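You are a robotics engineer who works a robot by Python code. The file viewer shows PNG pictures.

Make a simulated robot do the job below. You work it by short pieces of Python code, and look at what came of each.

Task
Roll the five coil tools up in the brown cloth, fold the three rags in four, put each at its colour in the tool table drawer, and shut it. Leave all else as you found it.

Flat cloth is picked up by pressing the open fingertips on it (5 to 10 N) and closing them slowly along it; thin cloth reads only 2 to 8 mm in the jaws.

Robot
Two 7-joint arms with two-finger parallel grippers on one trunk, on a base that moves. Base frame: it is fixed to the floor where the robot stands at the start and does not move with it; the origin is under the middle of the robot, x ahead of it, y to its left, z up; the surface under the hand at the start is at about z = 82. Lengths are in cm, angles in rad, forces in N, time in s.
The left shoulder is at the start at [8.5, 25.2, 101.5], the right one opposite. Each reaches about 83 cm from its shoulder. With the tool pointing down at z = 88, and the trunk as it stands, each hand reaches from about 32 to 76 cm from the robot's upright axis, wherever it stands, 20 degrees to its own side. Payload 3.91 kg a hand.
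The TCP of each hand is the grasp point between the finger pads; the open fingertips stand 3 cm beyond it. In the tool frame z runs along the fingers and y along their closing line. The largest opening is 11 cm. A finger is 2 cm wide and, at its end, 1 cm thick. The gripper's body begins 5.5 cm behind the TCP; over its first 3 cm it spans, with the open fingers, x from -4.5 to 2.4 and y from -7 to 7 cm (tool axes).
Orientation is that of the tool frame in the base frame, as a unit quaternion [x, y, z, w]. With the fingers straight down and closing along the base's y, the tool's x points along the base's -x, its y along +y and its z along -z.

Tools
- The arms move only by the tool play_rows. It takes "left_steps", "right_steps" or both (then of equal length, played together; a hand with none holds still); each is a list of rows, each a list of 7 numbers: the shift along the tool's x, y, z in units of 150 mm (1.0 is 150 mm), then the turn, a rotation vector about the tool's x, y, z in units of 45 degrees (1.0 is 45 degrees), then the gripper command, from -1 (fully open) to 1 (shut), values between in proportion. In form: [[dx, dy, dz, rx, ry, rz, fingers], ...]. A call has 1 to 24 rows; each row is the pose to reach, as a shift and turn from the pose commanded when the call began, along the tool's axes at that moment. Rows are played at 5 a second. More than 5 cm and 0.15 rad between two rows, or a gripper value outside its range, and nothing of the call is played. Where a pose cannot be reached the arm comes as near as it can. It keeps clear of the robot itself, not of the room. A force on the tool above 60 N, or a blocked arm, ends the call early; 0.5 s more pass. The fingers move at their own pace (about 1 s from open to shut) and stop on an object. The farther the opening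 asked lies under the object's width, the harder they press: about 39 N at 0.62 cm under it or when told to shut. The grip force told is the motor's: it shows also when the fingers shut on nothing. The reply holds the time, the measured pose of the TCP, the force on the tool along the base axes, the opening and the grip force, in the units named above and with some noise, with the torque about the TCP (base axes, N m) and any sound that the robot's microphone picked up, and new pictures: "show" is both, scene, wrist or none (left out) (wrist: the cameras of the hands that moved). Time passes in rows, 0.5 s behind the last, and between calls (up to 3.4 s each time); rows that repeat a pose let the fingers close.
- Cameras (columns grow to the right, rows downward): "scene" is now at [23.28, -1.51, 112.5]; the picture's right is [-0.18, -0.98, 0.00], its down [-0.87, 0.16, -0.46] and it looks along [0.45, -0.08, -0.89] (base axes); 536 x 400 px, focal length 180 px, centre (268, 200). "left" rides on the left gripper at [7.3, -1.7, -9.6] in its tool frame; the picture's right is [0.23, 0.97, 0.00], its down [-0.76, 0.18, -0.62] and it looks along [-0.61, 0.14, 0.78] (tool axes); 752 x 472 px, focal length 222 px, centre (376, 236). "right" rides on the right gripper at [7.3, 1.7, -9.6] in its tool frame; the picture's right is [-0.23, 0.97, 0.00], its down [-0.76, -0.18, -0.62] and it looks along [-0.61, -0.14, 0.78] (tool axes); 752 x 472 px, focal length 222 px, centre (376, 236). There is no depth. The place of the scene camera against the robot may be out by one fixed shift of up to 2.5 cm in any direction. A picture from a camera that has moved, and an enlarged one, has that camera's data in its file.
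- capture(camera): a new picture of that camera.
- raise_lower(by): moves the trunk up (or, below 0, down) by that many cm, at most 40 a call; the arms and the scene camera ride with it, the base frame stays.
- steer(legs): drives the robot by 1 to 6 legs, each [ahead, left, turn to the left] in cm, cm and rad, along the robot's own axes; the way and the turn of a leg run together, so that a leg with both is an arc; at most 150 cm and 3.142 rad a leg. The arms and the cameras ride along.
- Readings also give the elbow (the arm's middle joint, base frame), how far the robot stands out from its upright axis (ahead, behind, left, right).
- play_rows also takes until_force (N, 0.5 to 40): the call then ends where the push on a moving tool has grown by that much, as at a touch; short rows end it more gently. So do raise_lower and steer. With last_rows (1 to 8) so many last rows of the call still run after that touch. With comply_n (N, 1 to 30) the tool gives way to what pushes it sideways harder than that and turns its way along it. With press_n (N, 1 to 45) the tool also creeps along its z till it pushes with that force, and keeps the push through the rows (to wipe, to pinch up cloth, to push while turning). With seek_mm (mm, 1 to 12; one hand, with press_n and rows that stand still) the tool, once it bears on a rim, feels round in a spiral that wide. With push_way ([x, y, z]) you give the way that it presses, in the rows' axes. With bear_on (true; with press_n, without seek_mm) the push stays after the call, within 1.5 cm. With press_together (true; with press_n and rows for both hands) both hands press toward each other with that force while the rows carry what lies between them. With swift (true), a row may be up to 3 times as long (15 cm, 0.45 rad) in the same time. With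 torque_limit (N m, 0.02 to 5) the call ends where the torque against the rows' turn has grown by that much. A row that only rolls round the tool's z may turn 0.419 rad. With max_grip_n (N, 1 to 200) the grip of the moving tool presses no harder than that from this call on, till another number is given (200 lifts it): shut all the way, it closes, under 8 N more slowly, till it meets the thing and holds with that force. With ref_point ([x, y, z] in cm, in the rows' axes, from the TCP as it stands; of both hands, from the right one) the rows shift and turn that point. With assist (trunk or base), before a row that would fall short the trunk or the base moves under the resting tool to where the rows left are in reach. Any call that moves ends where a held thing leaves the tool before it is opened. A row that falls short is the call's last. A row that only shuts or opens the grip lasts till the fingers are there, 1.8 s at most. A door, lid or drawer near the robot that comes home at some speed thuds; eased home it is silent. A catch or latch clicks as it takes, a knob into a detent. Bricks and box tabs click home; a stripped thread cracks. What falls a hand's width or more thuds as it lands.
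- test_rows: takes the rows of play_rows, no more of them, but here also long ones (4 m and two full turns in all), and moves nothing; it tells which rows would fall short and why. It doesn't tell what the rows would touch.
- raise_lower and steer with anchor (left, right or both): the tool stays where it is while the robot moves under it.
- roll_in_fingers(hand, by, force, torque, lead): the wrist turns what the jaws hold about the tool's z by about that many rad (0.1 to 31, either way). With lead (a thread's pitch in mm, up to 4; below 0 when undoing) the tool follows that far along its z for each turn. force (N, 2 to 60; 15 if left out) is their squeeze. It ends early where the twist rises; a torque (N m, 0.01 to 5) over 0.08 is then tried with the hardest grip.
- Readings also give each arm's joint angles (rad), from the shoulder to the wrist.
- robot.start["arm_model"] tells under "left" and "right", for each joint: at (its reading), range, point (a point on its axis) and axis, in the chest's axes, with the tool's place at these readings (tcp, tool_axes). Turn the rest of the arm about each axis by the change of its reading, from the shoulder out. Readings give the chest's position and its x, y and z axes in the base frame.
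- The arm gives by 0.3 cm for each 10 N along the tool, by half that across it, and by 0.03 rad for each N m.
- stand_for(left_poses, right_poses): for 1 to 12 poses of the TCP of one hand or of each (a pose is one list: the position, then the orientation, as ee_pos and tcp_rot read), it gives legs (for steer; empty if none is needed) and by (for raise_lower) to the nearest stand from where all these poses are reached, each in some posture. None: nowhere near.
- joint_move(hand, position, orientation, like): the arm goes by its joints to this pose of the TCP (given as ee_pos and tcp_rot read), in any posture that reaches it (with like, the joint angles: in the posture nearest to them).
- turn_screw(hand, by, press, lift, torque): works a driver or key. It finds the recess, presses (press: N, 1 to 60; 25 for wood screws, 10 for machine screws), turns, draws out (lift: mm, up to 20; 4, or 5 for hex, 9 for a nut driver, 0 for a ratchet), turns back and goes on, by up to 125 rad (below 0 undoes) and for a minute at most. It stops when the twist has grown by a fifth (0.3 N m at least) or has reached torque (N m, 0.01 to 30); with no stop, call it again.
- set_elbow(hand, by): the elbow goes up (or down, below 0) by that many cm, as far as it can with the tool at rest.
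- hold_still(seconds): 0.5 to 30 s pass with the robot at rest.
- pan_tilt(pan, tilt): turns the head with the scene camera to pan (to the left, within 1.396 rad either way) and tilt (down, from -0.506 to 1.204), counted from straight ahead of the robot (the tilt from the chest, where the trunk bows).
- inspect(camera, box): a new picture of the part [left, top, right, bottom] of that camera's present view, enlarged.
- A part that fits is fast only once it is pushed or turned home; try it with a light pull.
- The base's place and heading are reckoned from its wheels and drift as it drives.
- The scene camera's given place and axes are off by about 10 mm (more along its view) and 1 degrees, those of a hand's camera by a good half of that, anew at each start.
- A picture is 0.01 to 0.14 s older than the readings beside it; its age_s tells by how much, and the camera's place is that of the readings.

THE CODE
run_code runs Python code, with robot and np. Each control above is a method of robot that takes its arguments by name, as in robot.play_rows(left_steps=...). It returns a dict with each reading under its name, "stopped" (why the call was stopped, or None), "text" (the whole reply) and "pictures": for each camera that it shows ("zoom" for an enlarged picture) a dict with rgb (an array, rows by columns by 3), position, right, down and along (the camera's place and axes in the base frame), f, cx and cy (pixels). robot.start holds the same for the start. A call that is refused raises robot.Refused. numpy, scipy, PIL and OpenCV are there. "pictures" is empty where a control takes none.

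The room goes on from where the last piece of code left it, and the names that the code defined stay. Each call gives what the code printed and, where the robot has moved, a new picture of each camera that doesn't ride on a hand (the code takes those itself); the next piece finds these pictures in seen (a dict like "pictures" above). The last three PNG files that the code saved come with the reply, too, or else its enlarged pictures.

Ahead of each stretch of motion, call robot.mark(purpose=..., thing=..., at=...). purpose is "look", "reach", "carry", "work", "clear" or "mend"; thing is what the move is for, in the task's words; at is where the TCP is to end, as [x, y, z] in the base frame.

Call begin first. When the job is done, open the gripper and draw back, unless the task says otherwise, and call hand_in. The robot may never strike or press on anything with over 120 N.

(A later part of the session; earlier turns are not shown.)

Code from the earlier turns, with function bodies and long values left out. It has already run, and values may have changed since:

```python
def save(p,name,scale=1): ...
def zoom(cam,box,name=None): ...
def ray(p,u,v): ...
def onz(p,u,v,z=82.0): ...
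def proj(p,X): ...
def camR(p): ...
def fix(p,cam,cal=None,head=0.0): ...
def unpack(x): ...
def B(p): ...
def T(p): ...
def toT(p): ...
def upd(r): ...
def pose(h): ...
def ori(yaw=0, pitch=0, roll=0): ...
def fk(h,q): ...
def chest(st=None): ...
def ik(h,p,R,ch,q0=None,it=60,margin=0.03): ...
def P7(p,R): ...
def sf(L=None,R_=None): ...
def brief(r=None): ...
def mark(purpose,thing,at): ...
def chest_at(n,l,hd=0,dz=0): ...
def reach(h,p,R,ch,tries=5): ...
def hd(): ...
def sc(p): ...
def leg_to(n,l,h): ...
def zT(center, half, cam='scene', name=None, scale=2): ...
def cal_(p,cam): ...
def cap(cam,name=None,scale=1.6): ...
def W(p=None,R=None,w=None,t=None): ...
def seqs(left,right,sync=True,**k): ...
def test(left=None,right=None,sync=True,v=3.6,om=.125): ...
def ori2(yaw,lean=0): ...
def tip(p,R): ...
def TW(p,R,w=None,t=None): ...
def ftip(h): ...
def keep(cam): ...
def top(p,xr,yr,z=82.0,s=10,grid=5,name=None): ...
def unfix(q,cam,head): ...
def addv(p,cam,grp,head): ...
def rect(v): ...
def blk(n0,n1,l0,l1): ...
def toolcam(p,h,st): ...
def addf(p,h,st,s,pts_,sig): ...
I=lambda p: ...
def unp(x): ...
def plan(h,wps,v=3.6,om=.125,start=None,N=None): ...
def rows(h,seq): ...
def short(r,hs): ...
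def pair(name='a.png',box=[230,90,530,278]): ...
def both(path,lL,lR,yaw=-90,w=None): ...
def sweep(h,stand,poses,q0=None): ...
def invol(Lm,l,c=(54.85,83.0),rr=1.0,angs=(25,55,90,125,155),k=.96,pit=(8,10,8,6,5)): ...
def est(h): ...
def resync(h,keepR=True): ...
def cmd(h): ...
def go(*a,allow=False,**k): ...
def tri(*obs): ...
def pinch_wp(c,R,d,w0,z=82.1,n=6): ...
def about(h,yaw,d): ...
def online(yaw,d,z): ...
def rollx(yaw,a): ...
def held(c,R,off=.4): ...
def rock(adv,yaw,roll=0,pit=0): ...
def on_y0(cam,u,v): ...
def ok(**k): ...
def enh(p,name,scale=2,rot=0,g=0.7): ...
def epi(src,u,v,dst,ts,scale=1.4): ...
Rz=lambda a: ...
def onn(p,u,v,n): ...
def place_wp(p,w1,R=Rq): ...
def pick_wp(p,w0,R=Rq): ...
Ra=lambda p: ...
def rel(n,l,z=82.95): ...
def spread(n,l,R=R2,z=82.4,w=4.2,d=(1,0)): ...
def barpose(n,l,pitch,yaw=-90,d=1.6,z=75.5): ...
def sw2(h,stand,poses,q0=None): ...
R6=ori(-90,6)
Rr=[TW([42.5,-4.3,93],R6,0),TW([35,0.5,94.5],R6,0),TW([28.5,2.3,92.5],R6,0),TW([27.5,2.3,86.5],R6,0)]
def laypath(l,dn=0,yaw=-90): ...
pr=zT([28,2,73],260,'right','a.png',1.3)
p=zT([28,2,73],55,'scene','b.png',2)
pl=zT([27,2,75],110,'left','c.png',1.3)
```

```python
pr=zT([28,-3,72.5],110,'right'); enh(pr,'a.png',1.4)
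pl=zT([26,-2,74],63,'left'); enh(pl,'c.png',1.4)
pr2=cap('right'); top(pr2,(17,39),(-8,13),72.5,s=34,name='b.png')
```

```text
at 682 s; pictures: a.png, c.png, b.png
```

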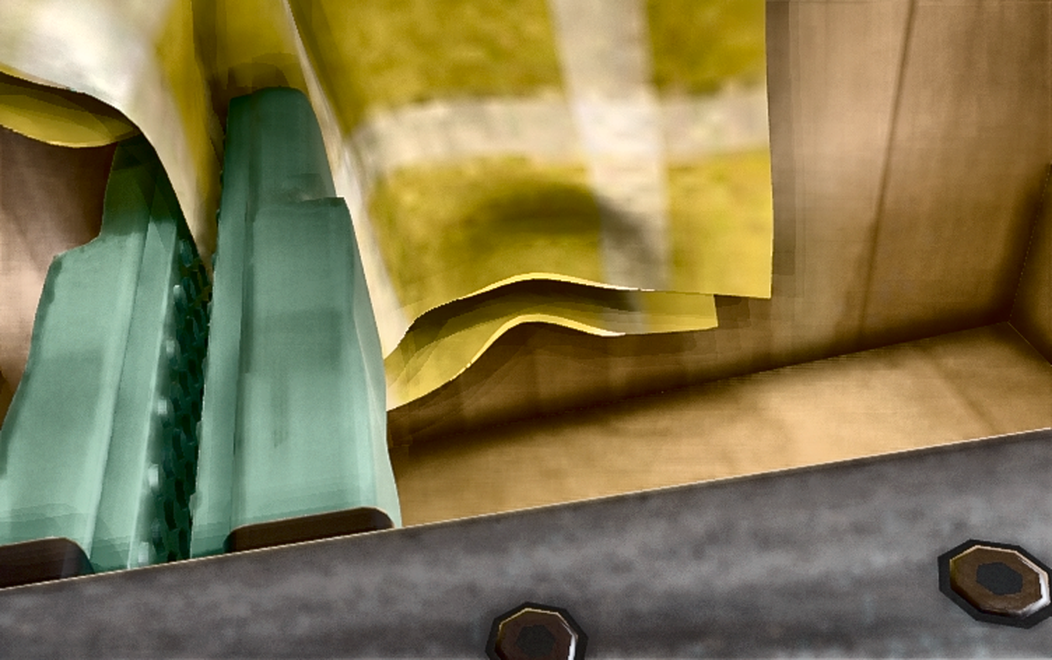

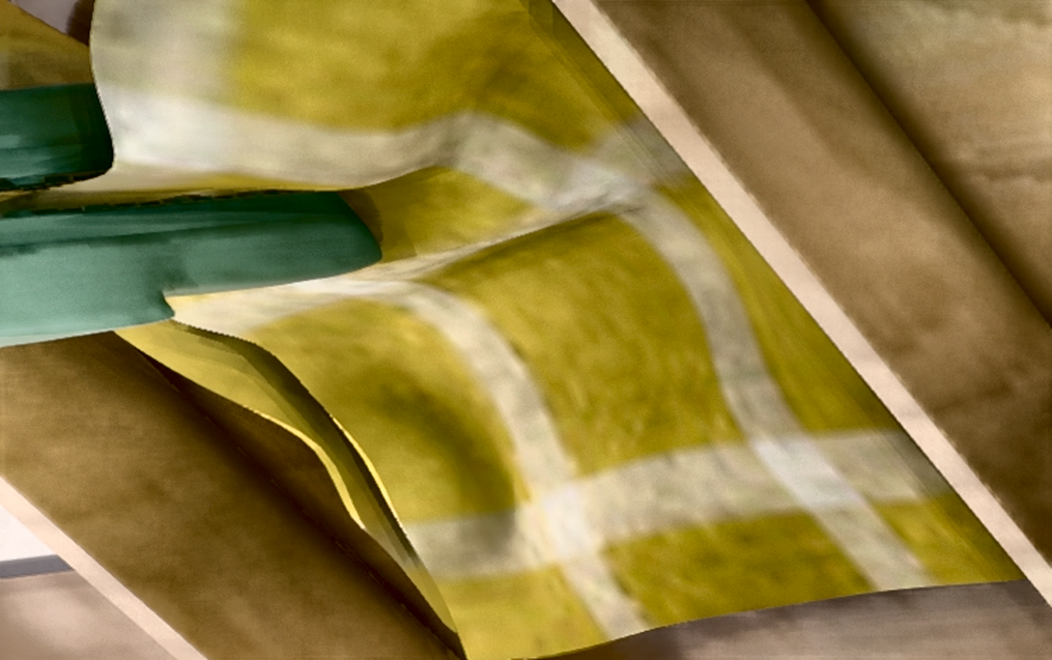

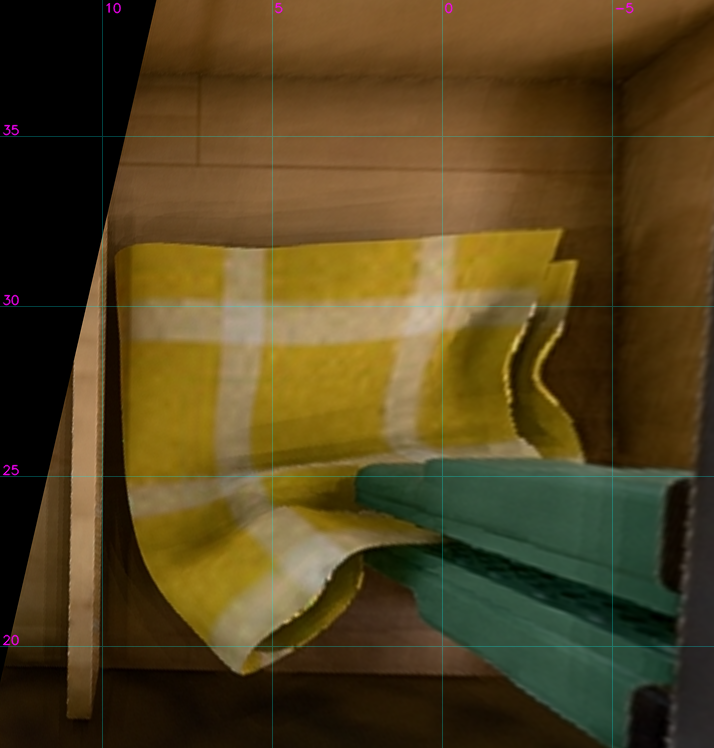

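```python
mark('mend','yellow rag',[29,2.2,88])
r=go(right=[TW([25.5,2.2,79.0],ori(-90,14),0)],v=2.2)
pr=zT([28,0,74],240,'right','a.png',1.3)
p=zT([28,1,74],45,'scene'); enh(p,'b.png',2)
pl=zT([27,2,76],100,'left'); enh(pl,'c.png',1.3)
```

```text
r tip [25.52  1.85 78.95] z [ 0.24  0.   -0.97] w 0.31 g 39.1 F [ 0.2  0.2 -0.5] q [ 1.84  0.63 -1.87  2.33 -2.22  1.44  0.24] el [ 23. -28. 107.]
  t 683.2 rows 3 {'right': array([ 0.03, -0.35, -0.05])}
at 683 s; pictures: scene, a.png, b.png, c.png
```

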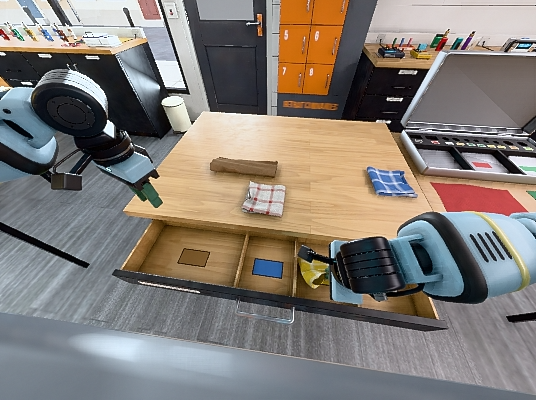

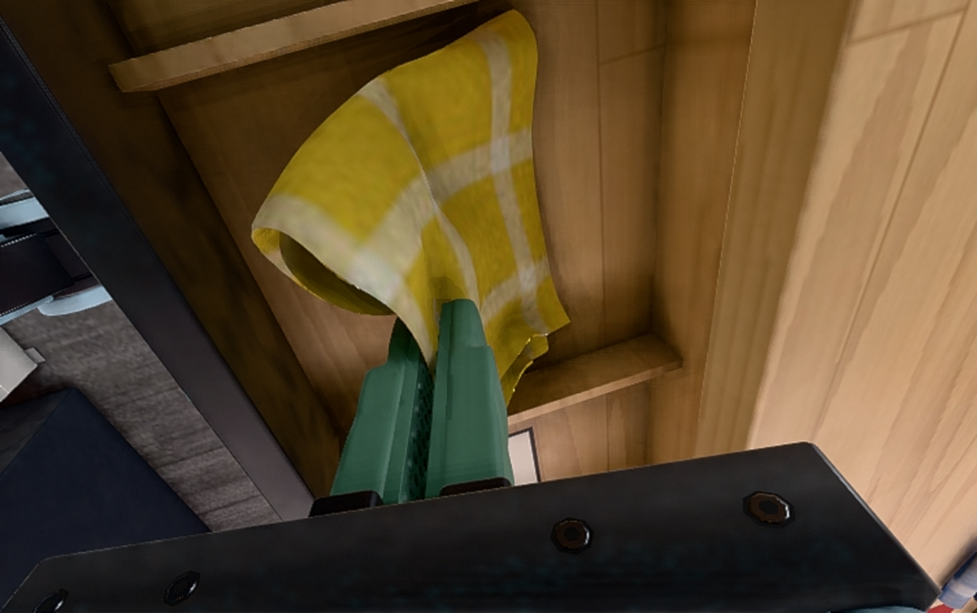

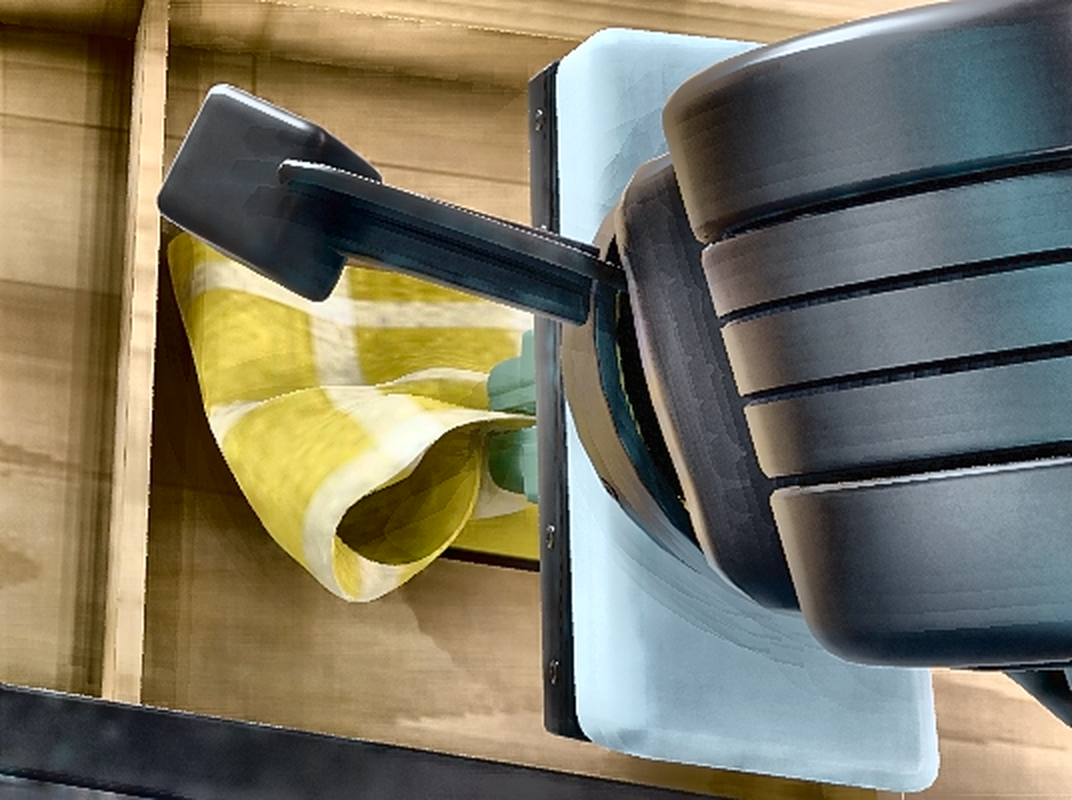

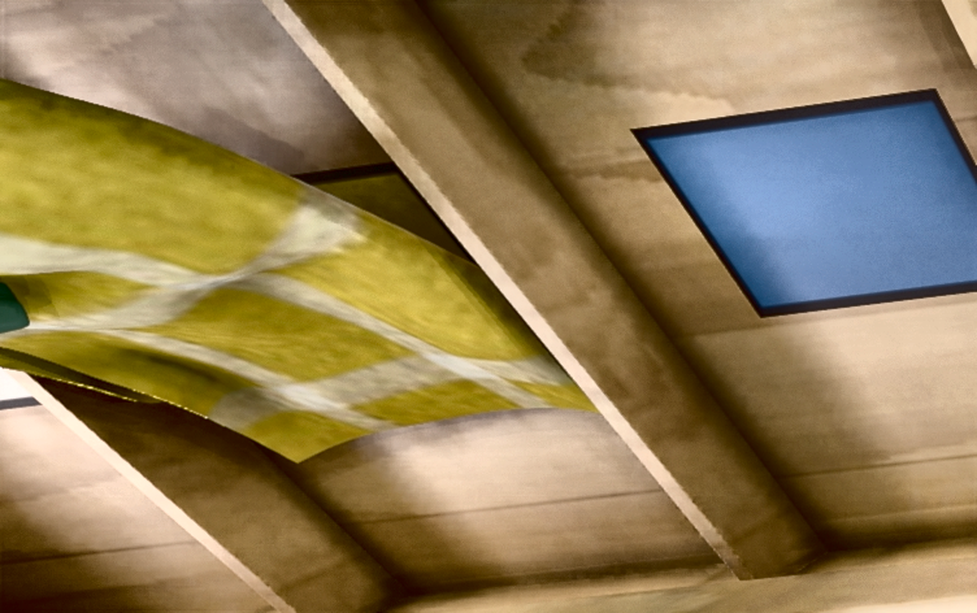

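```python
O=lambda p:ori(-90,p)
l=2.2
Rr=[TW([28,l,86.5],O(10),0),TW([33,l,94.8],O(12),0),TW([45.5,l,95],O(18),0),TW([45.5,l,93.4],O(22),0),TW([41.5,l,92.2],O(20),0),TW([37.5,l,89.6],O(20),0),TW([34,l,86.4],O(22),0)]
test(right=Rr)
r=go(right=Rr,v=2.8)
pr=zT([39,0,83],240,'right','a.png',1.3)
p=zT([39,1,83],45,'scene'); enh(p,'b.png',2)
pl=zT([38,2,84],80,'left'); enh(pl,'c.png',1.3)
```

```text
13 rows: every row is in reach
r tip [33.77  2.14 86.22] z [ 0.38  0.   -0.93] w 0.31 g 39.2 F [ 0.   0.2 -0.7] q [ 2.    0.64 -1.77  2.24 -2.12  1.44  0.1 ] el [ 24. -28. 112.]
  t 687.1 rows 17 {'right': array([-0.24, -0.07, -0.18])}
at 687 s; pictures: scene, a.png, b.png, c.png
```

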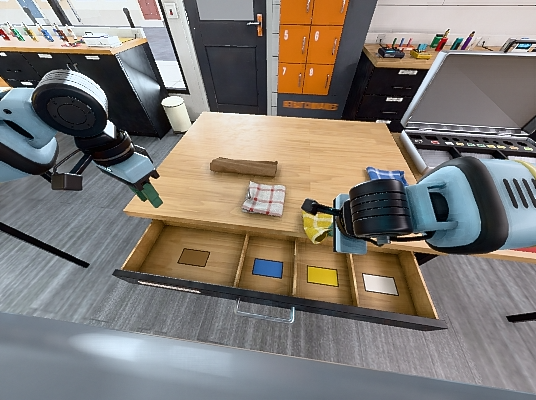

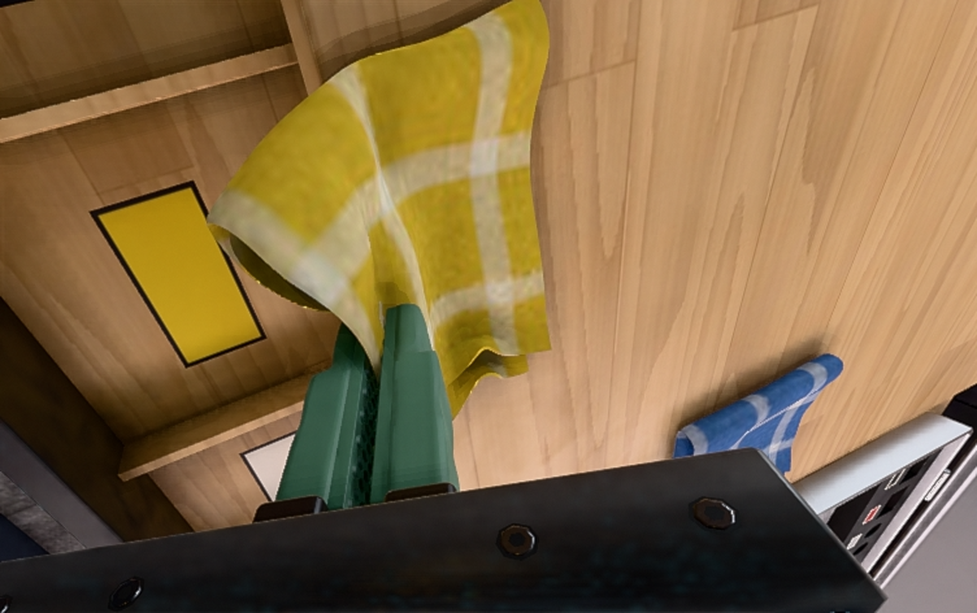

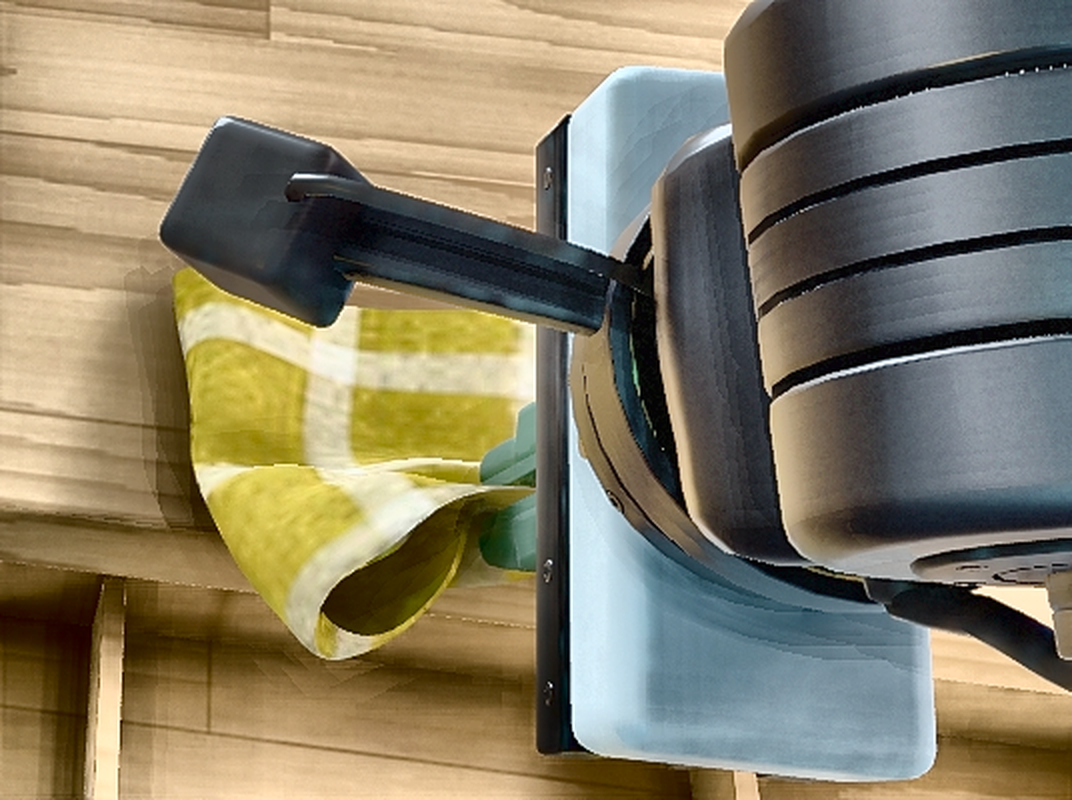

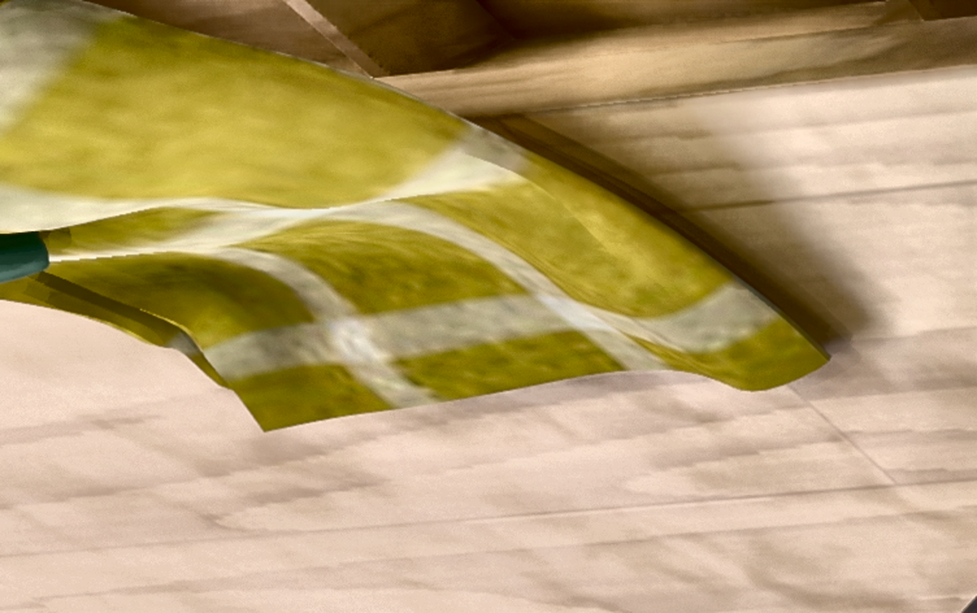

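```python
print('far right top',tri((pr,550/1.3,350/1.3),(pl,265/1.3,432/1.3)),'2nd',tri((pr,527/1.3,373/1.3),(pl,228/1.3,387/1.3)))
print('fold far',tri((p,176/2,272/2),(pl,828/1.3,358/1.3)))
print(ftip('right'))
pr=zT([38,-3,83],80,'right'); enh(pr,'a.png',1.4)
pl=zT([36,-2,84],63,'left'); enh(pl,'c.png',1.4)
p=zT([36,-1,84],45,'scene'); enh(p,'b.png',2)
```

```text
far right top (array([40.87, -2.32, 84.45]), np.float64(0.043199378679977446)) 2nd (array([40.2 , -3.78, 83.48]), np.float64(0.012111138591447282))
fold far (array([41.85,  9.76, 82.8 ]), np.float64(0.13685891024127153))
[33.77  2.14 86.22]
at 687 s; pictures: a.png, c.png, b.png
```

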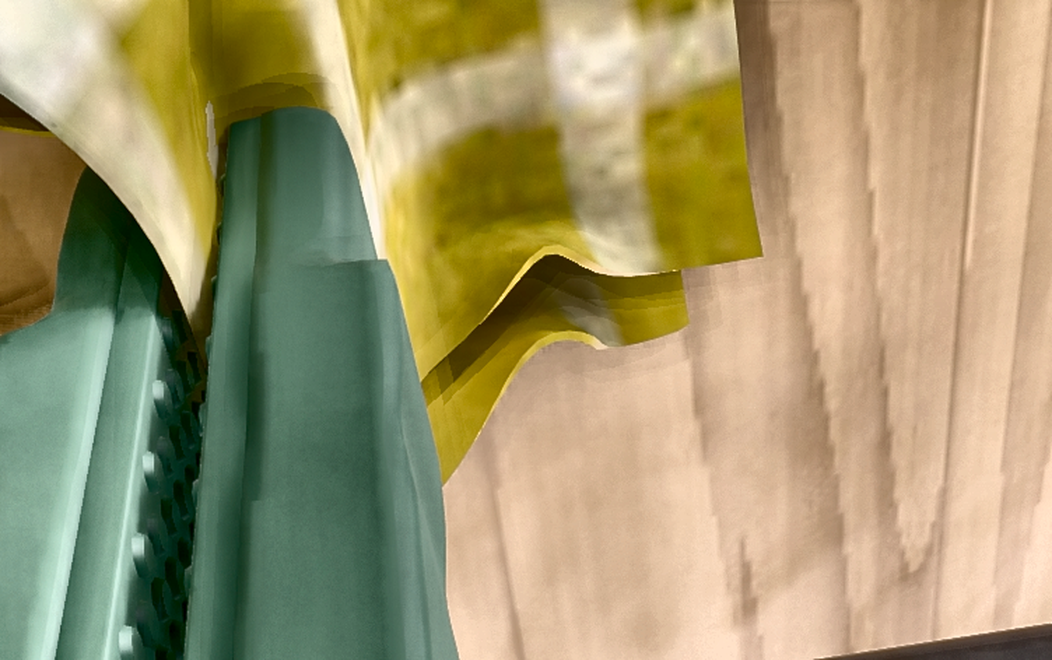

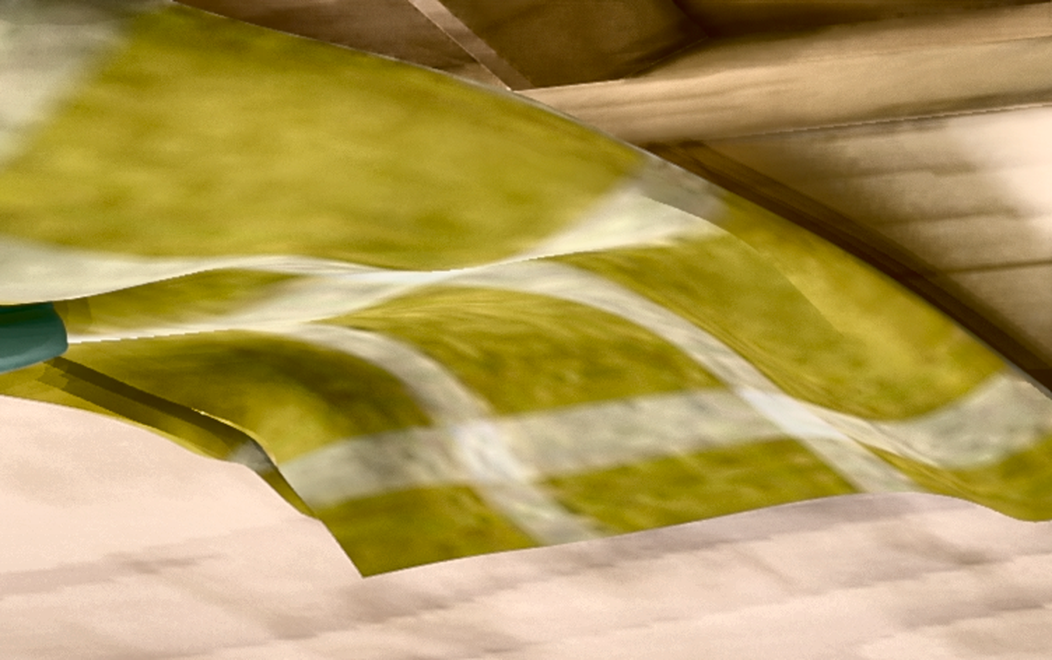

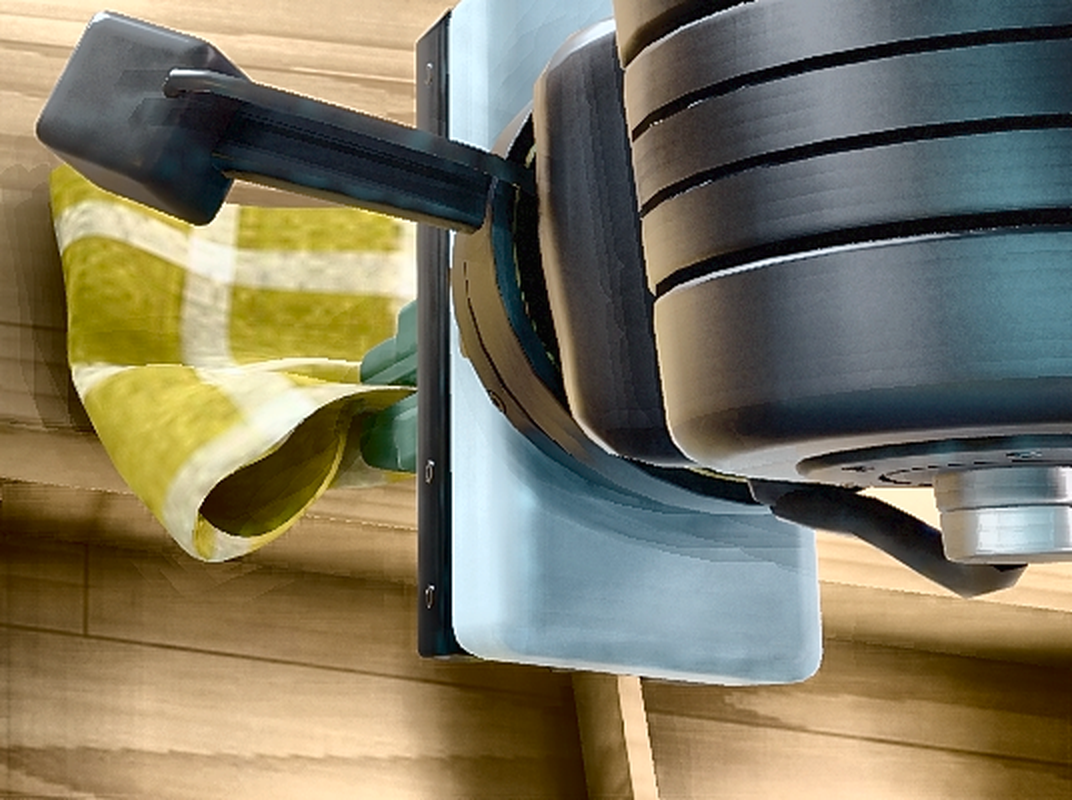

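```python
mark('carry','yellow rag',[24.6,2,76.5])
def dive(l,dn=0):
    return [TW([29.8+dn,l,82.3],O(24),0),TW([26.8+dn,l,79.0],O(18),0,t=2),TW([24.9+dn,l,76.3],O(10),0,t=2),TW([24.7+dn,l,73.6],O(3),0,t=2)]
r=go(right=dive(1.9),v=2.2)
pr=zT([28,2,73],260,'right','a.png',1.3)
pl=zT([27,2,75],110,'left','c.png',1.3)
pr2=cap('right'); top(pr2,(17,39),(-8,13),72.5,s=30,name='b.png')
```

```text
r tip [24.86  1.93 73.46] z [ 0.06  0.01 -1.  ] w 0.31 g 39.3 F [-0.8 -1.1 -0.4] q [ 1.76  0.62 -1.89  2.15 -2.1   1.31  0.08] el [ 23. -28. 105.]
  t 689.3 rows 9 {'right': array([ 0.15,  0.01, -0.14])}
at 689 s; pictures: scene, a.png, c.png, b.png
```

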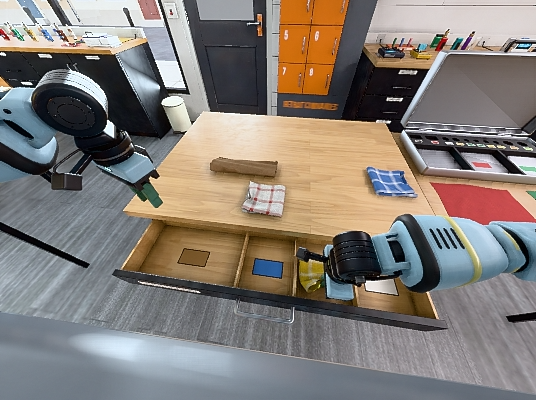

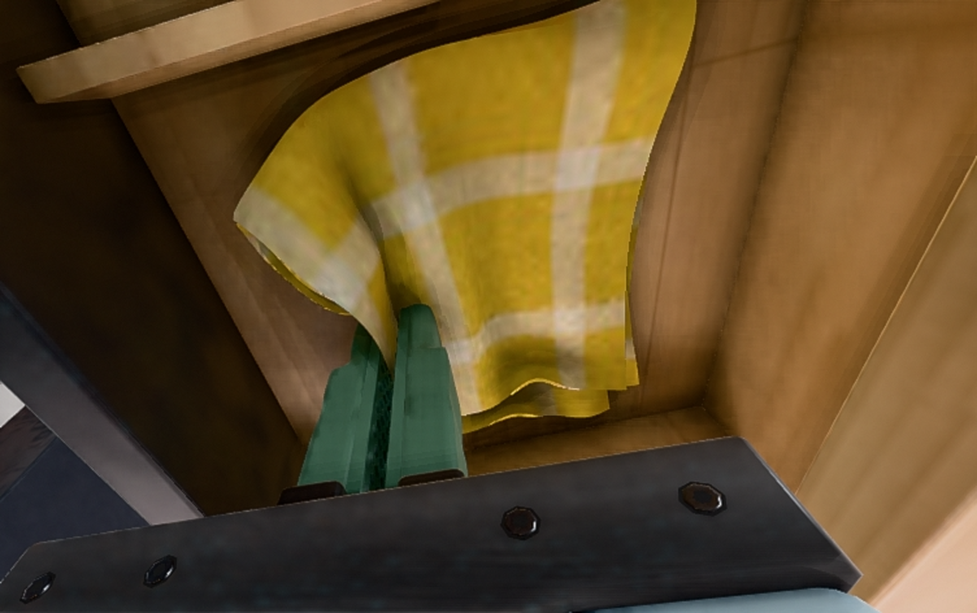

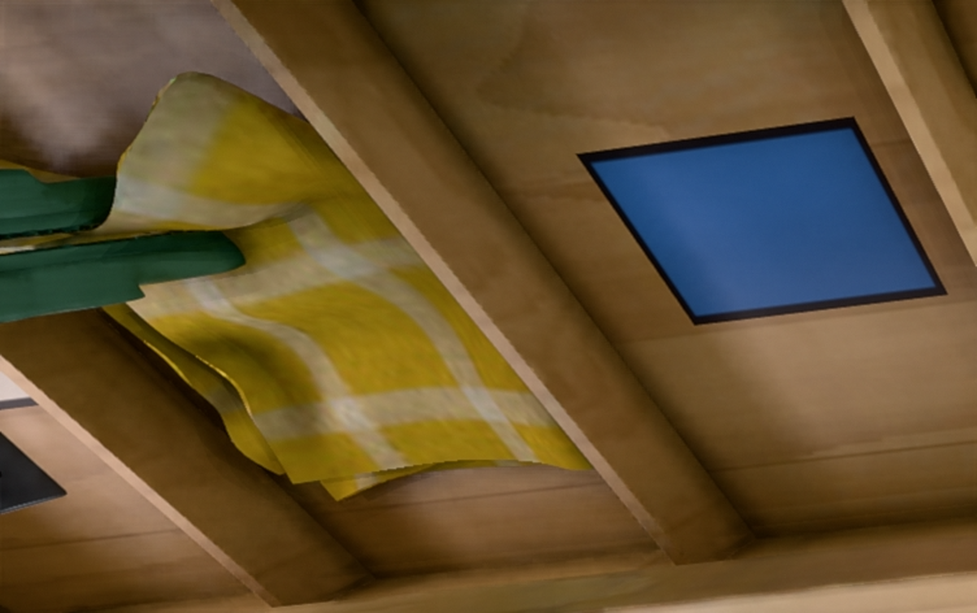

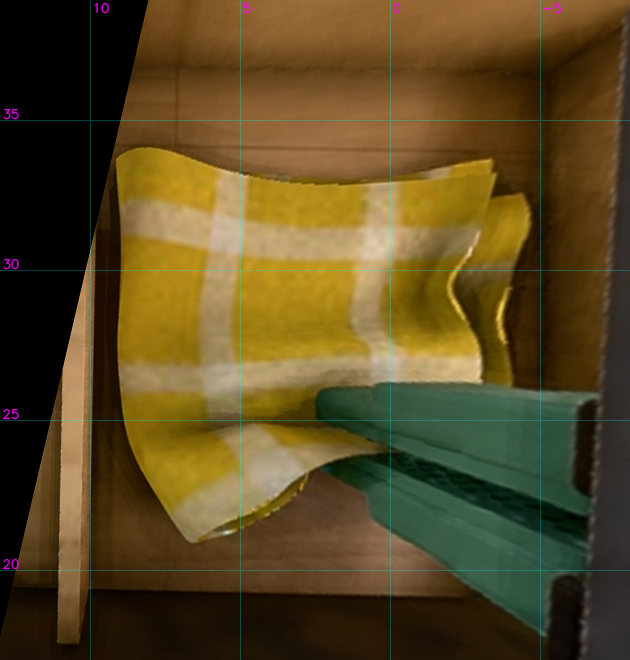

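```python
mark('clear','yellow rag',[24.5,2,83])
Rr=[TW([24.8,1.9,72.9],O(1),0,t=2),TW([23.5,1.9,72.9],O(0),3.0,t=4),TW([23.5,1.9,76.5],O(0),3.0,t=3),TW([24.5,1.9,80],O(0),2.0,t=2)]
r=go(right=Rr,v=2.2)
pr=zT([28,2,73],200,'right','a.png',1.3)
pl=zT([27,2,73],80,'left','c.png',1.3)
pr2=cap('right'); top(pr2,(17,39),(-8,13),72.8,s=30,name='b.png')
```

```text
r tip [24.26  1.86 79.79] z [ 0.  0. -1.] w 2.02 g 0.1 F [0.3 0.  0.2] q [ 1.88  0.64 -1.81  2.23 -1.89  1.39  0.07] el [ 23. -29. 108.]
  t 691.8 rows 11 {'right': array([-0.25, -0.04, -0.21])}
at 692 s; pictures: scene, a.png, c.png, b.png
```

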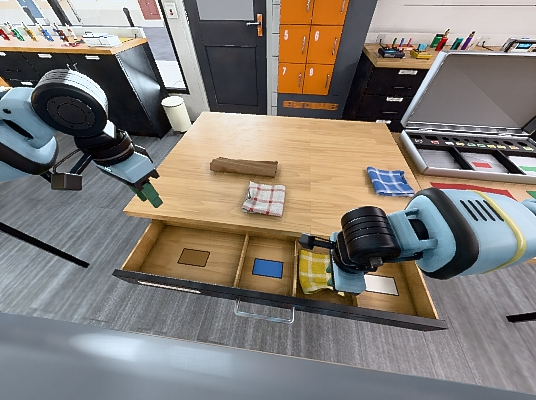

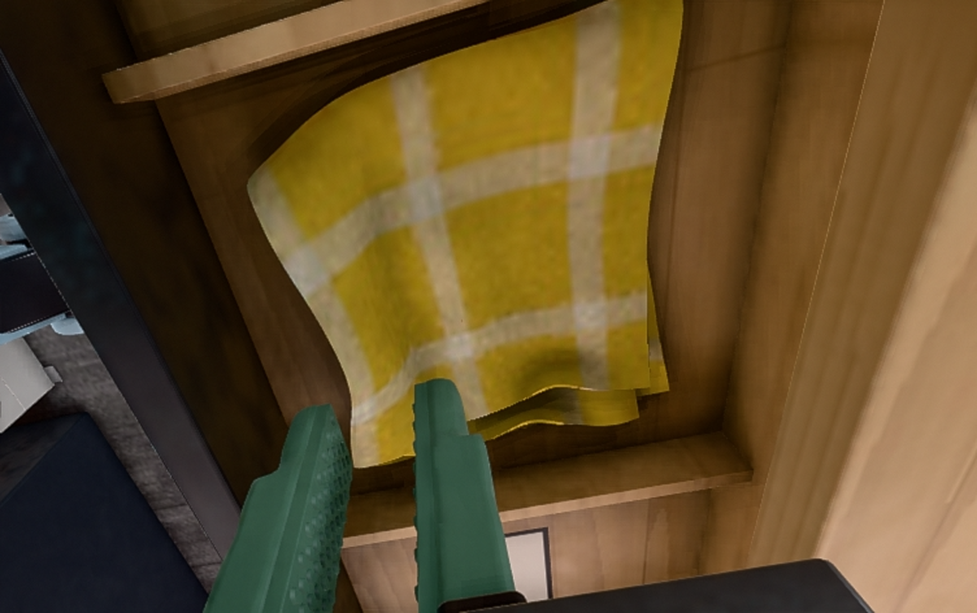

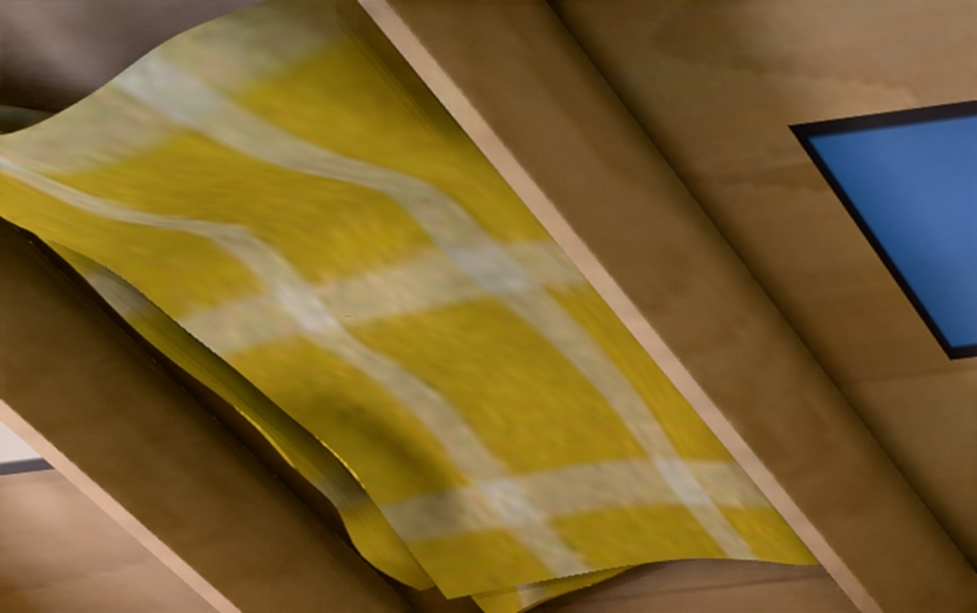

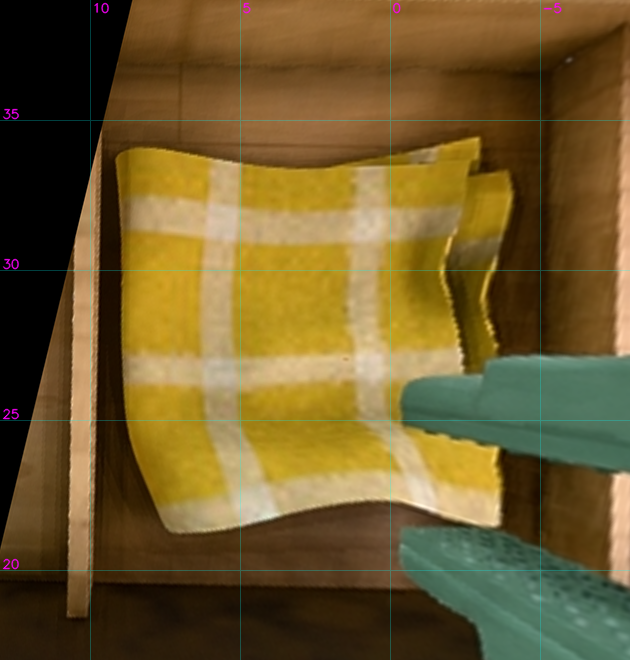

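```python
mark('reach','white rag',[41.3,21,89])
Rr=[TW([27,4,86],O(2),2.6),TW([36,15,88.5],O(5),4.0),TW([41.3,21,86.5],R6,4.0)]
test(right=Rr)
r=go(right=Rr)
pr=cap('right')
top(pr,(35,57),(9,33),82.5,s=30,name='b.png')
ps=zT([28,2,73],45,'scene','a.png',2)
pl=zT([45,21,83],70,'left'); enh(pl,'c.png',1.3)
```

```text
9 rows: every row is in reach
r tip [41.15 21.05 86.34] z [ 0.1   0.   -0.99] w 4.04 g 0.0 F [-0.1  0.9  0.6] q [ 1.98  0.01 -1.66  1.33 -1.71  1.45 -0.23] el [ 29.  -8. 112.]
  t 694.3 rows 9 {'right': array([-0.15,  0.04, -0.16])}
at 694 s; pictures: scene, b.png, a.png, c.png
```

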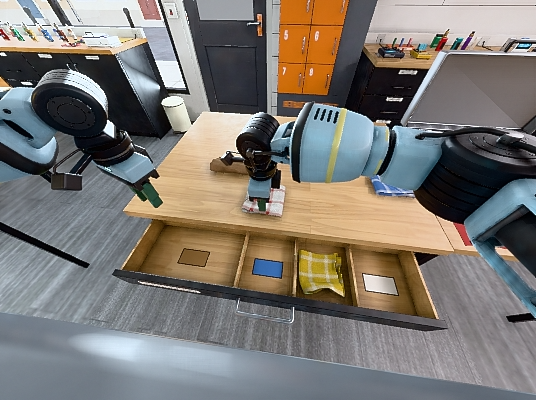

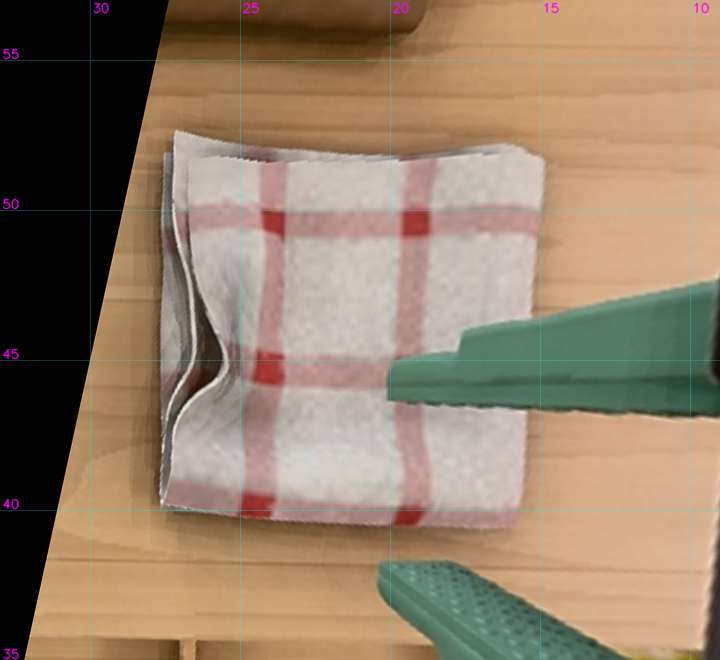

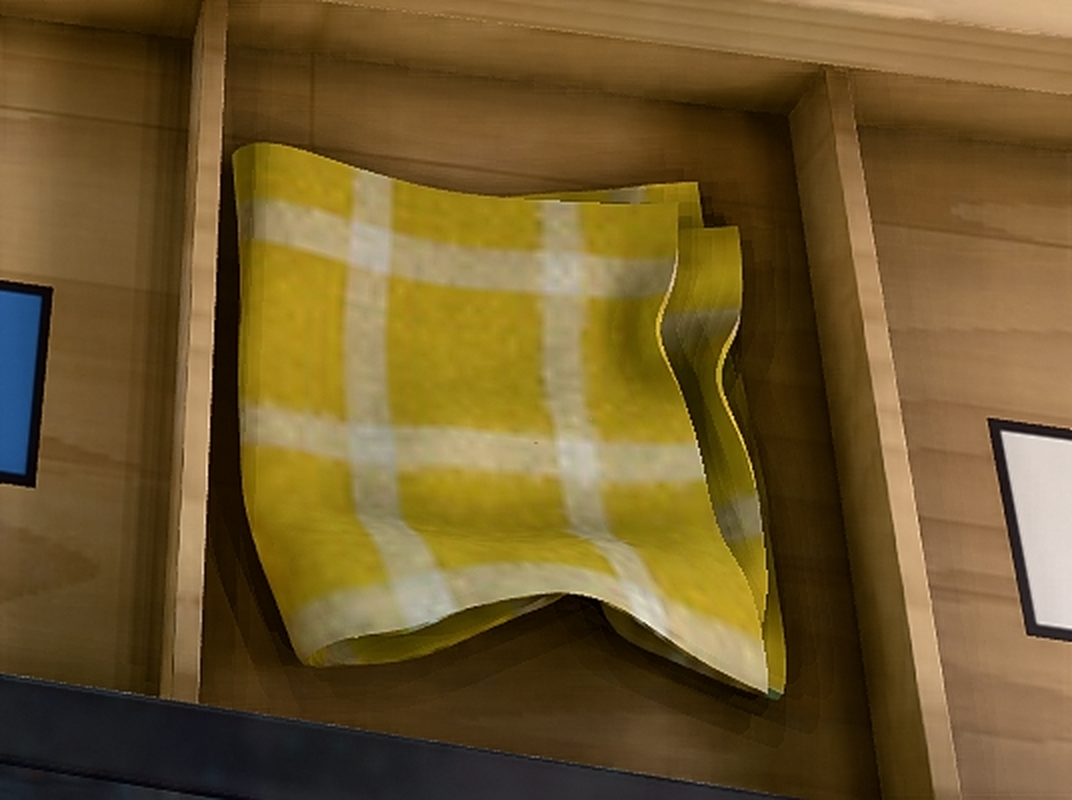

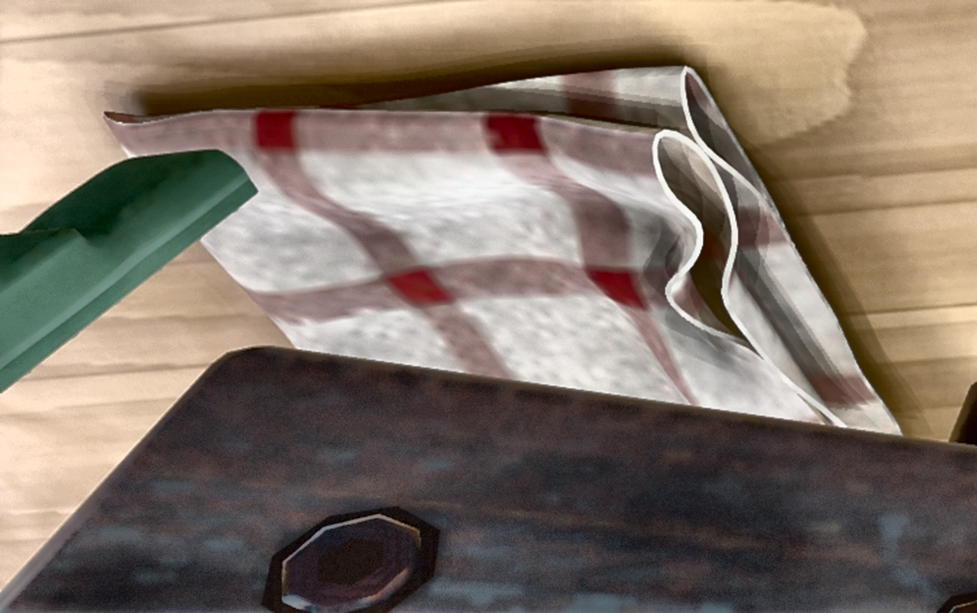

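```python
r=go(right=[TW([41.35,21.4,83.2],R6,4.2,t=3)],quiet=True)
r=go(right=pinch_wp([41.35,21.4],R6,(1,0),4.2,z=82.4),press_n=7)
mark('carry','white rag',[24.3,-13.7,76.5])
r=go(right=[TW([43.3,21.3,87],R6,0,t=4)])
pr=zT([45,22,85],240,'right','a.png',1.3)
p=zT([45,21,85],50,'scene','b.png',2)
pl=zT([44,22,85],80,'left'); enh(pl,'c.png',1.3)
```

```text
r tip [43.02 21.45 82.2 ] z [ 0.11  0.   -0.99] w 0.36 g 13.4 F [-1.3  1.2  6.7] q [ 1.92 -0.04 -1.69  1.2  -1.75  1.38 -0.31] el [ 28.  -6. 109.]
  t 707.6 rows 11 {'right': array([-0.3 ,  0.04, -0.2 ])}
r tip [43.47 21.17 86.79] z [ 0.1  0.  -1. ] w 0.32 g 13.0 F [-0.2 -0.9 -0.5] q [ 1.98 -0.03 -1.64  1.2  -1.69  1.46 -0.32] el [ 29.  -7. 111.]
  t 708.7 rows 4 {'right': array([ 0.2 , -0.13, -0.2 ])}
at 709 s; pictures: scene, a.png, b.png, c.png
```

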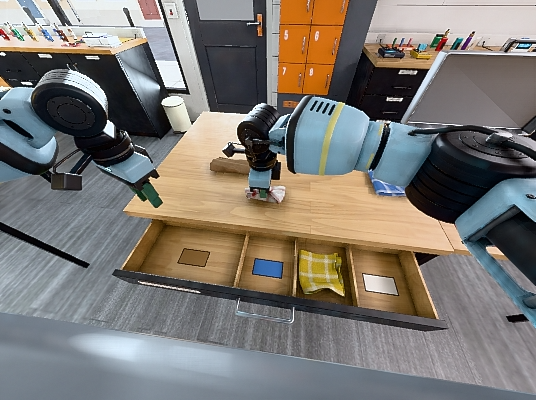

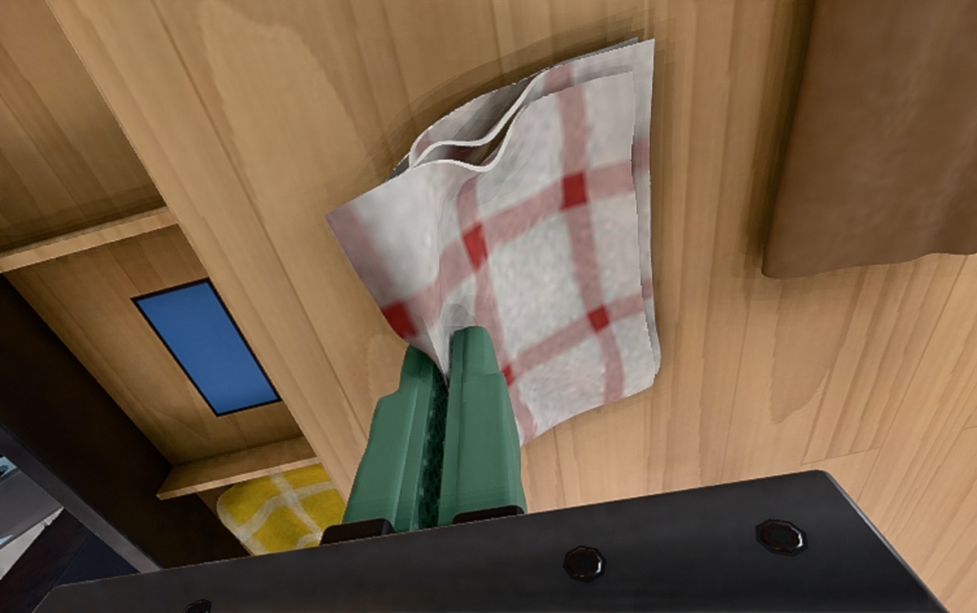

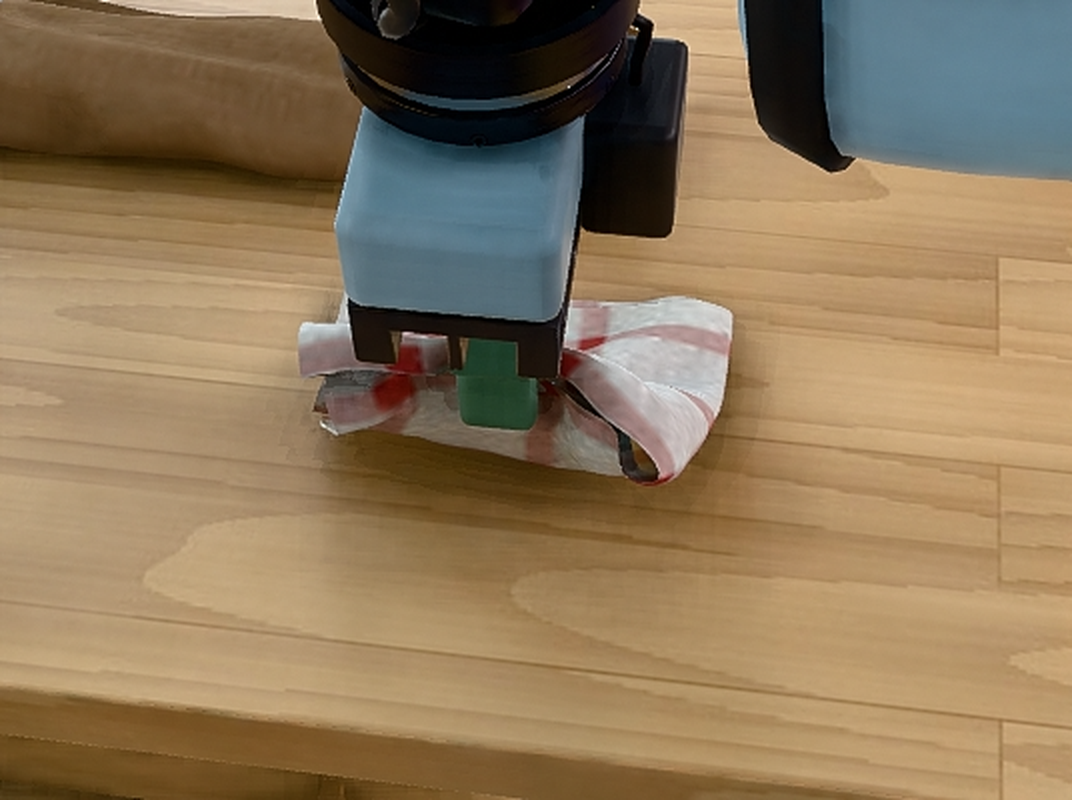

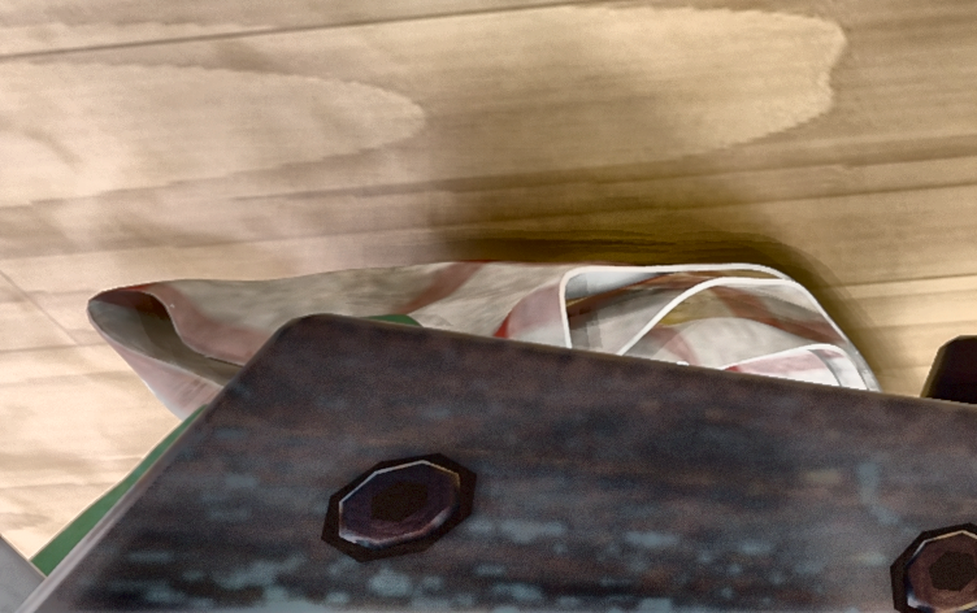

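```python
l=-13.45
def comb(l): return [TW([44.6,l,93.4],O(20),0),TW([41,l,92.0],O(20),0),TW([37.3,l,89.5],O(20),0),TW([33.8,l,86.3],O(22),0)]
Rr=[TW([43.8,20,93],R6,0),TW([44,13,96],O(8),0),TW([44.8,-7,96],O(14),0),TW([44.9,-12.5,95],O(18),0)]+comb(l)
test(right=Rr+dive(l,-0.4))
r=go(right=Rr,v=3.0)
pr=zT([39,l-1,83],240,'right','a.png',1.3)
pr2=cap('right'); top(pr2,(17,48),(-26,-2),82.6,s=24,name='b.png')
p=zT([36,l,83],55,'scene'); enh(p,'c.png',2)
```

```text
23 rows: every row is in reach
r tip [ 33.83 -13.48  86.52] z [ 0.36  0.   -0.93] w 0.32 g 12.7 F [ 0.8 -0.  -0.2] q [ 1.92  1.18 -1.68  2.32 -2.1   1.31 -0.34] el [ 11. -40. 111.]
  t 713.0 rows 19 {'right': array([ 0.06, -0.04,  0.23])}
at 713 s; pictures: scene, a.png, b.png, c.png
```

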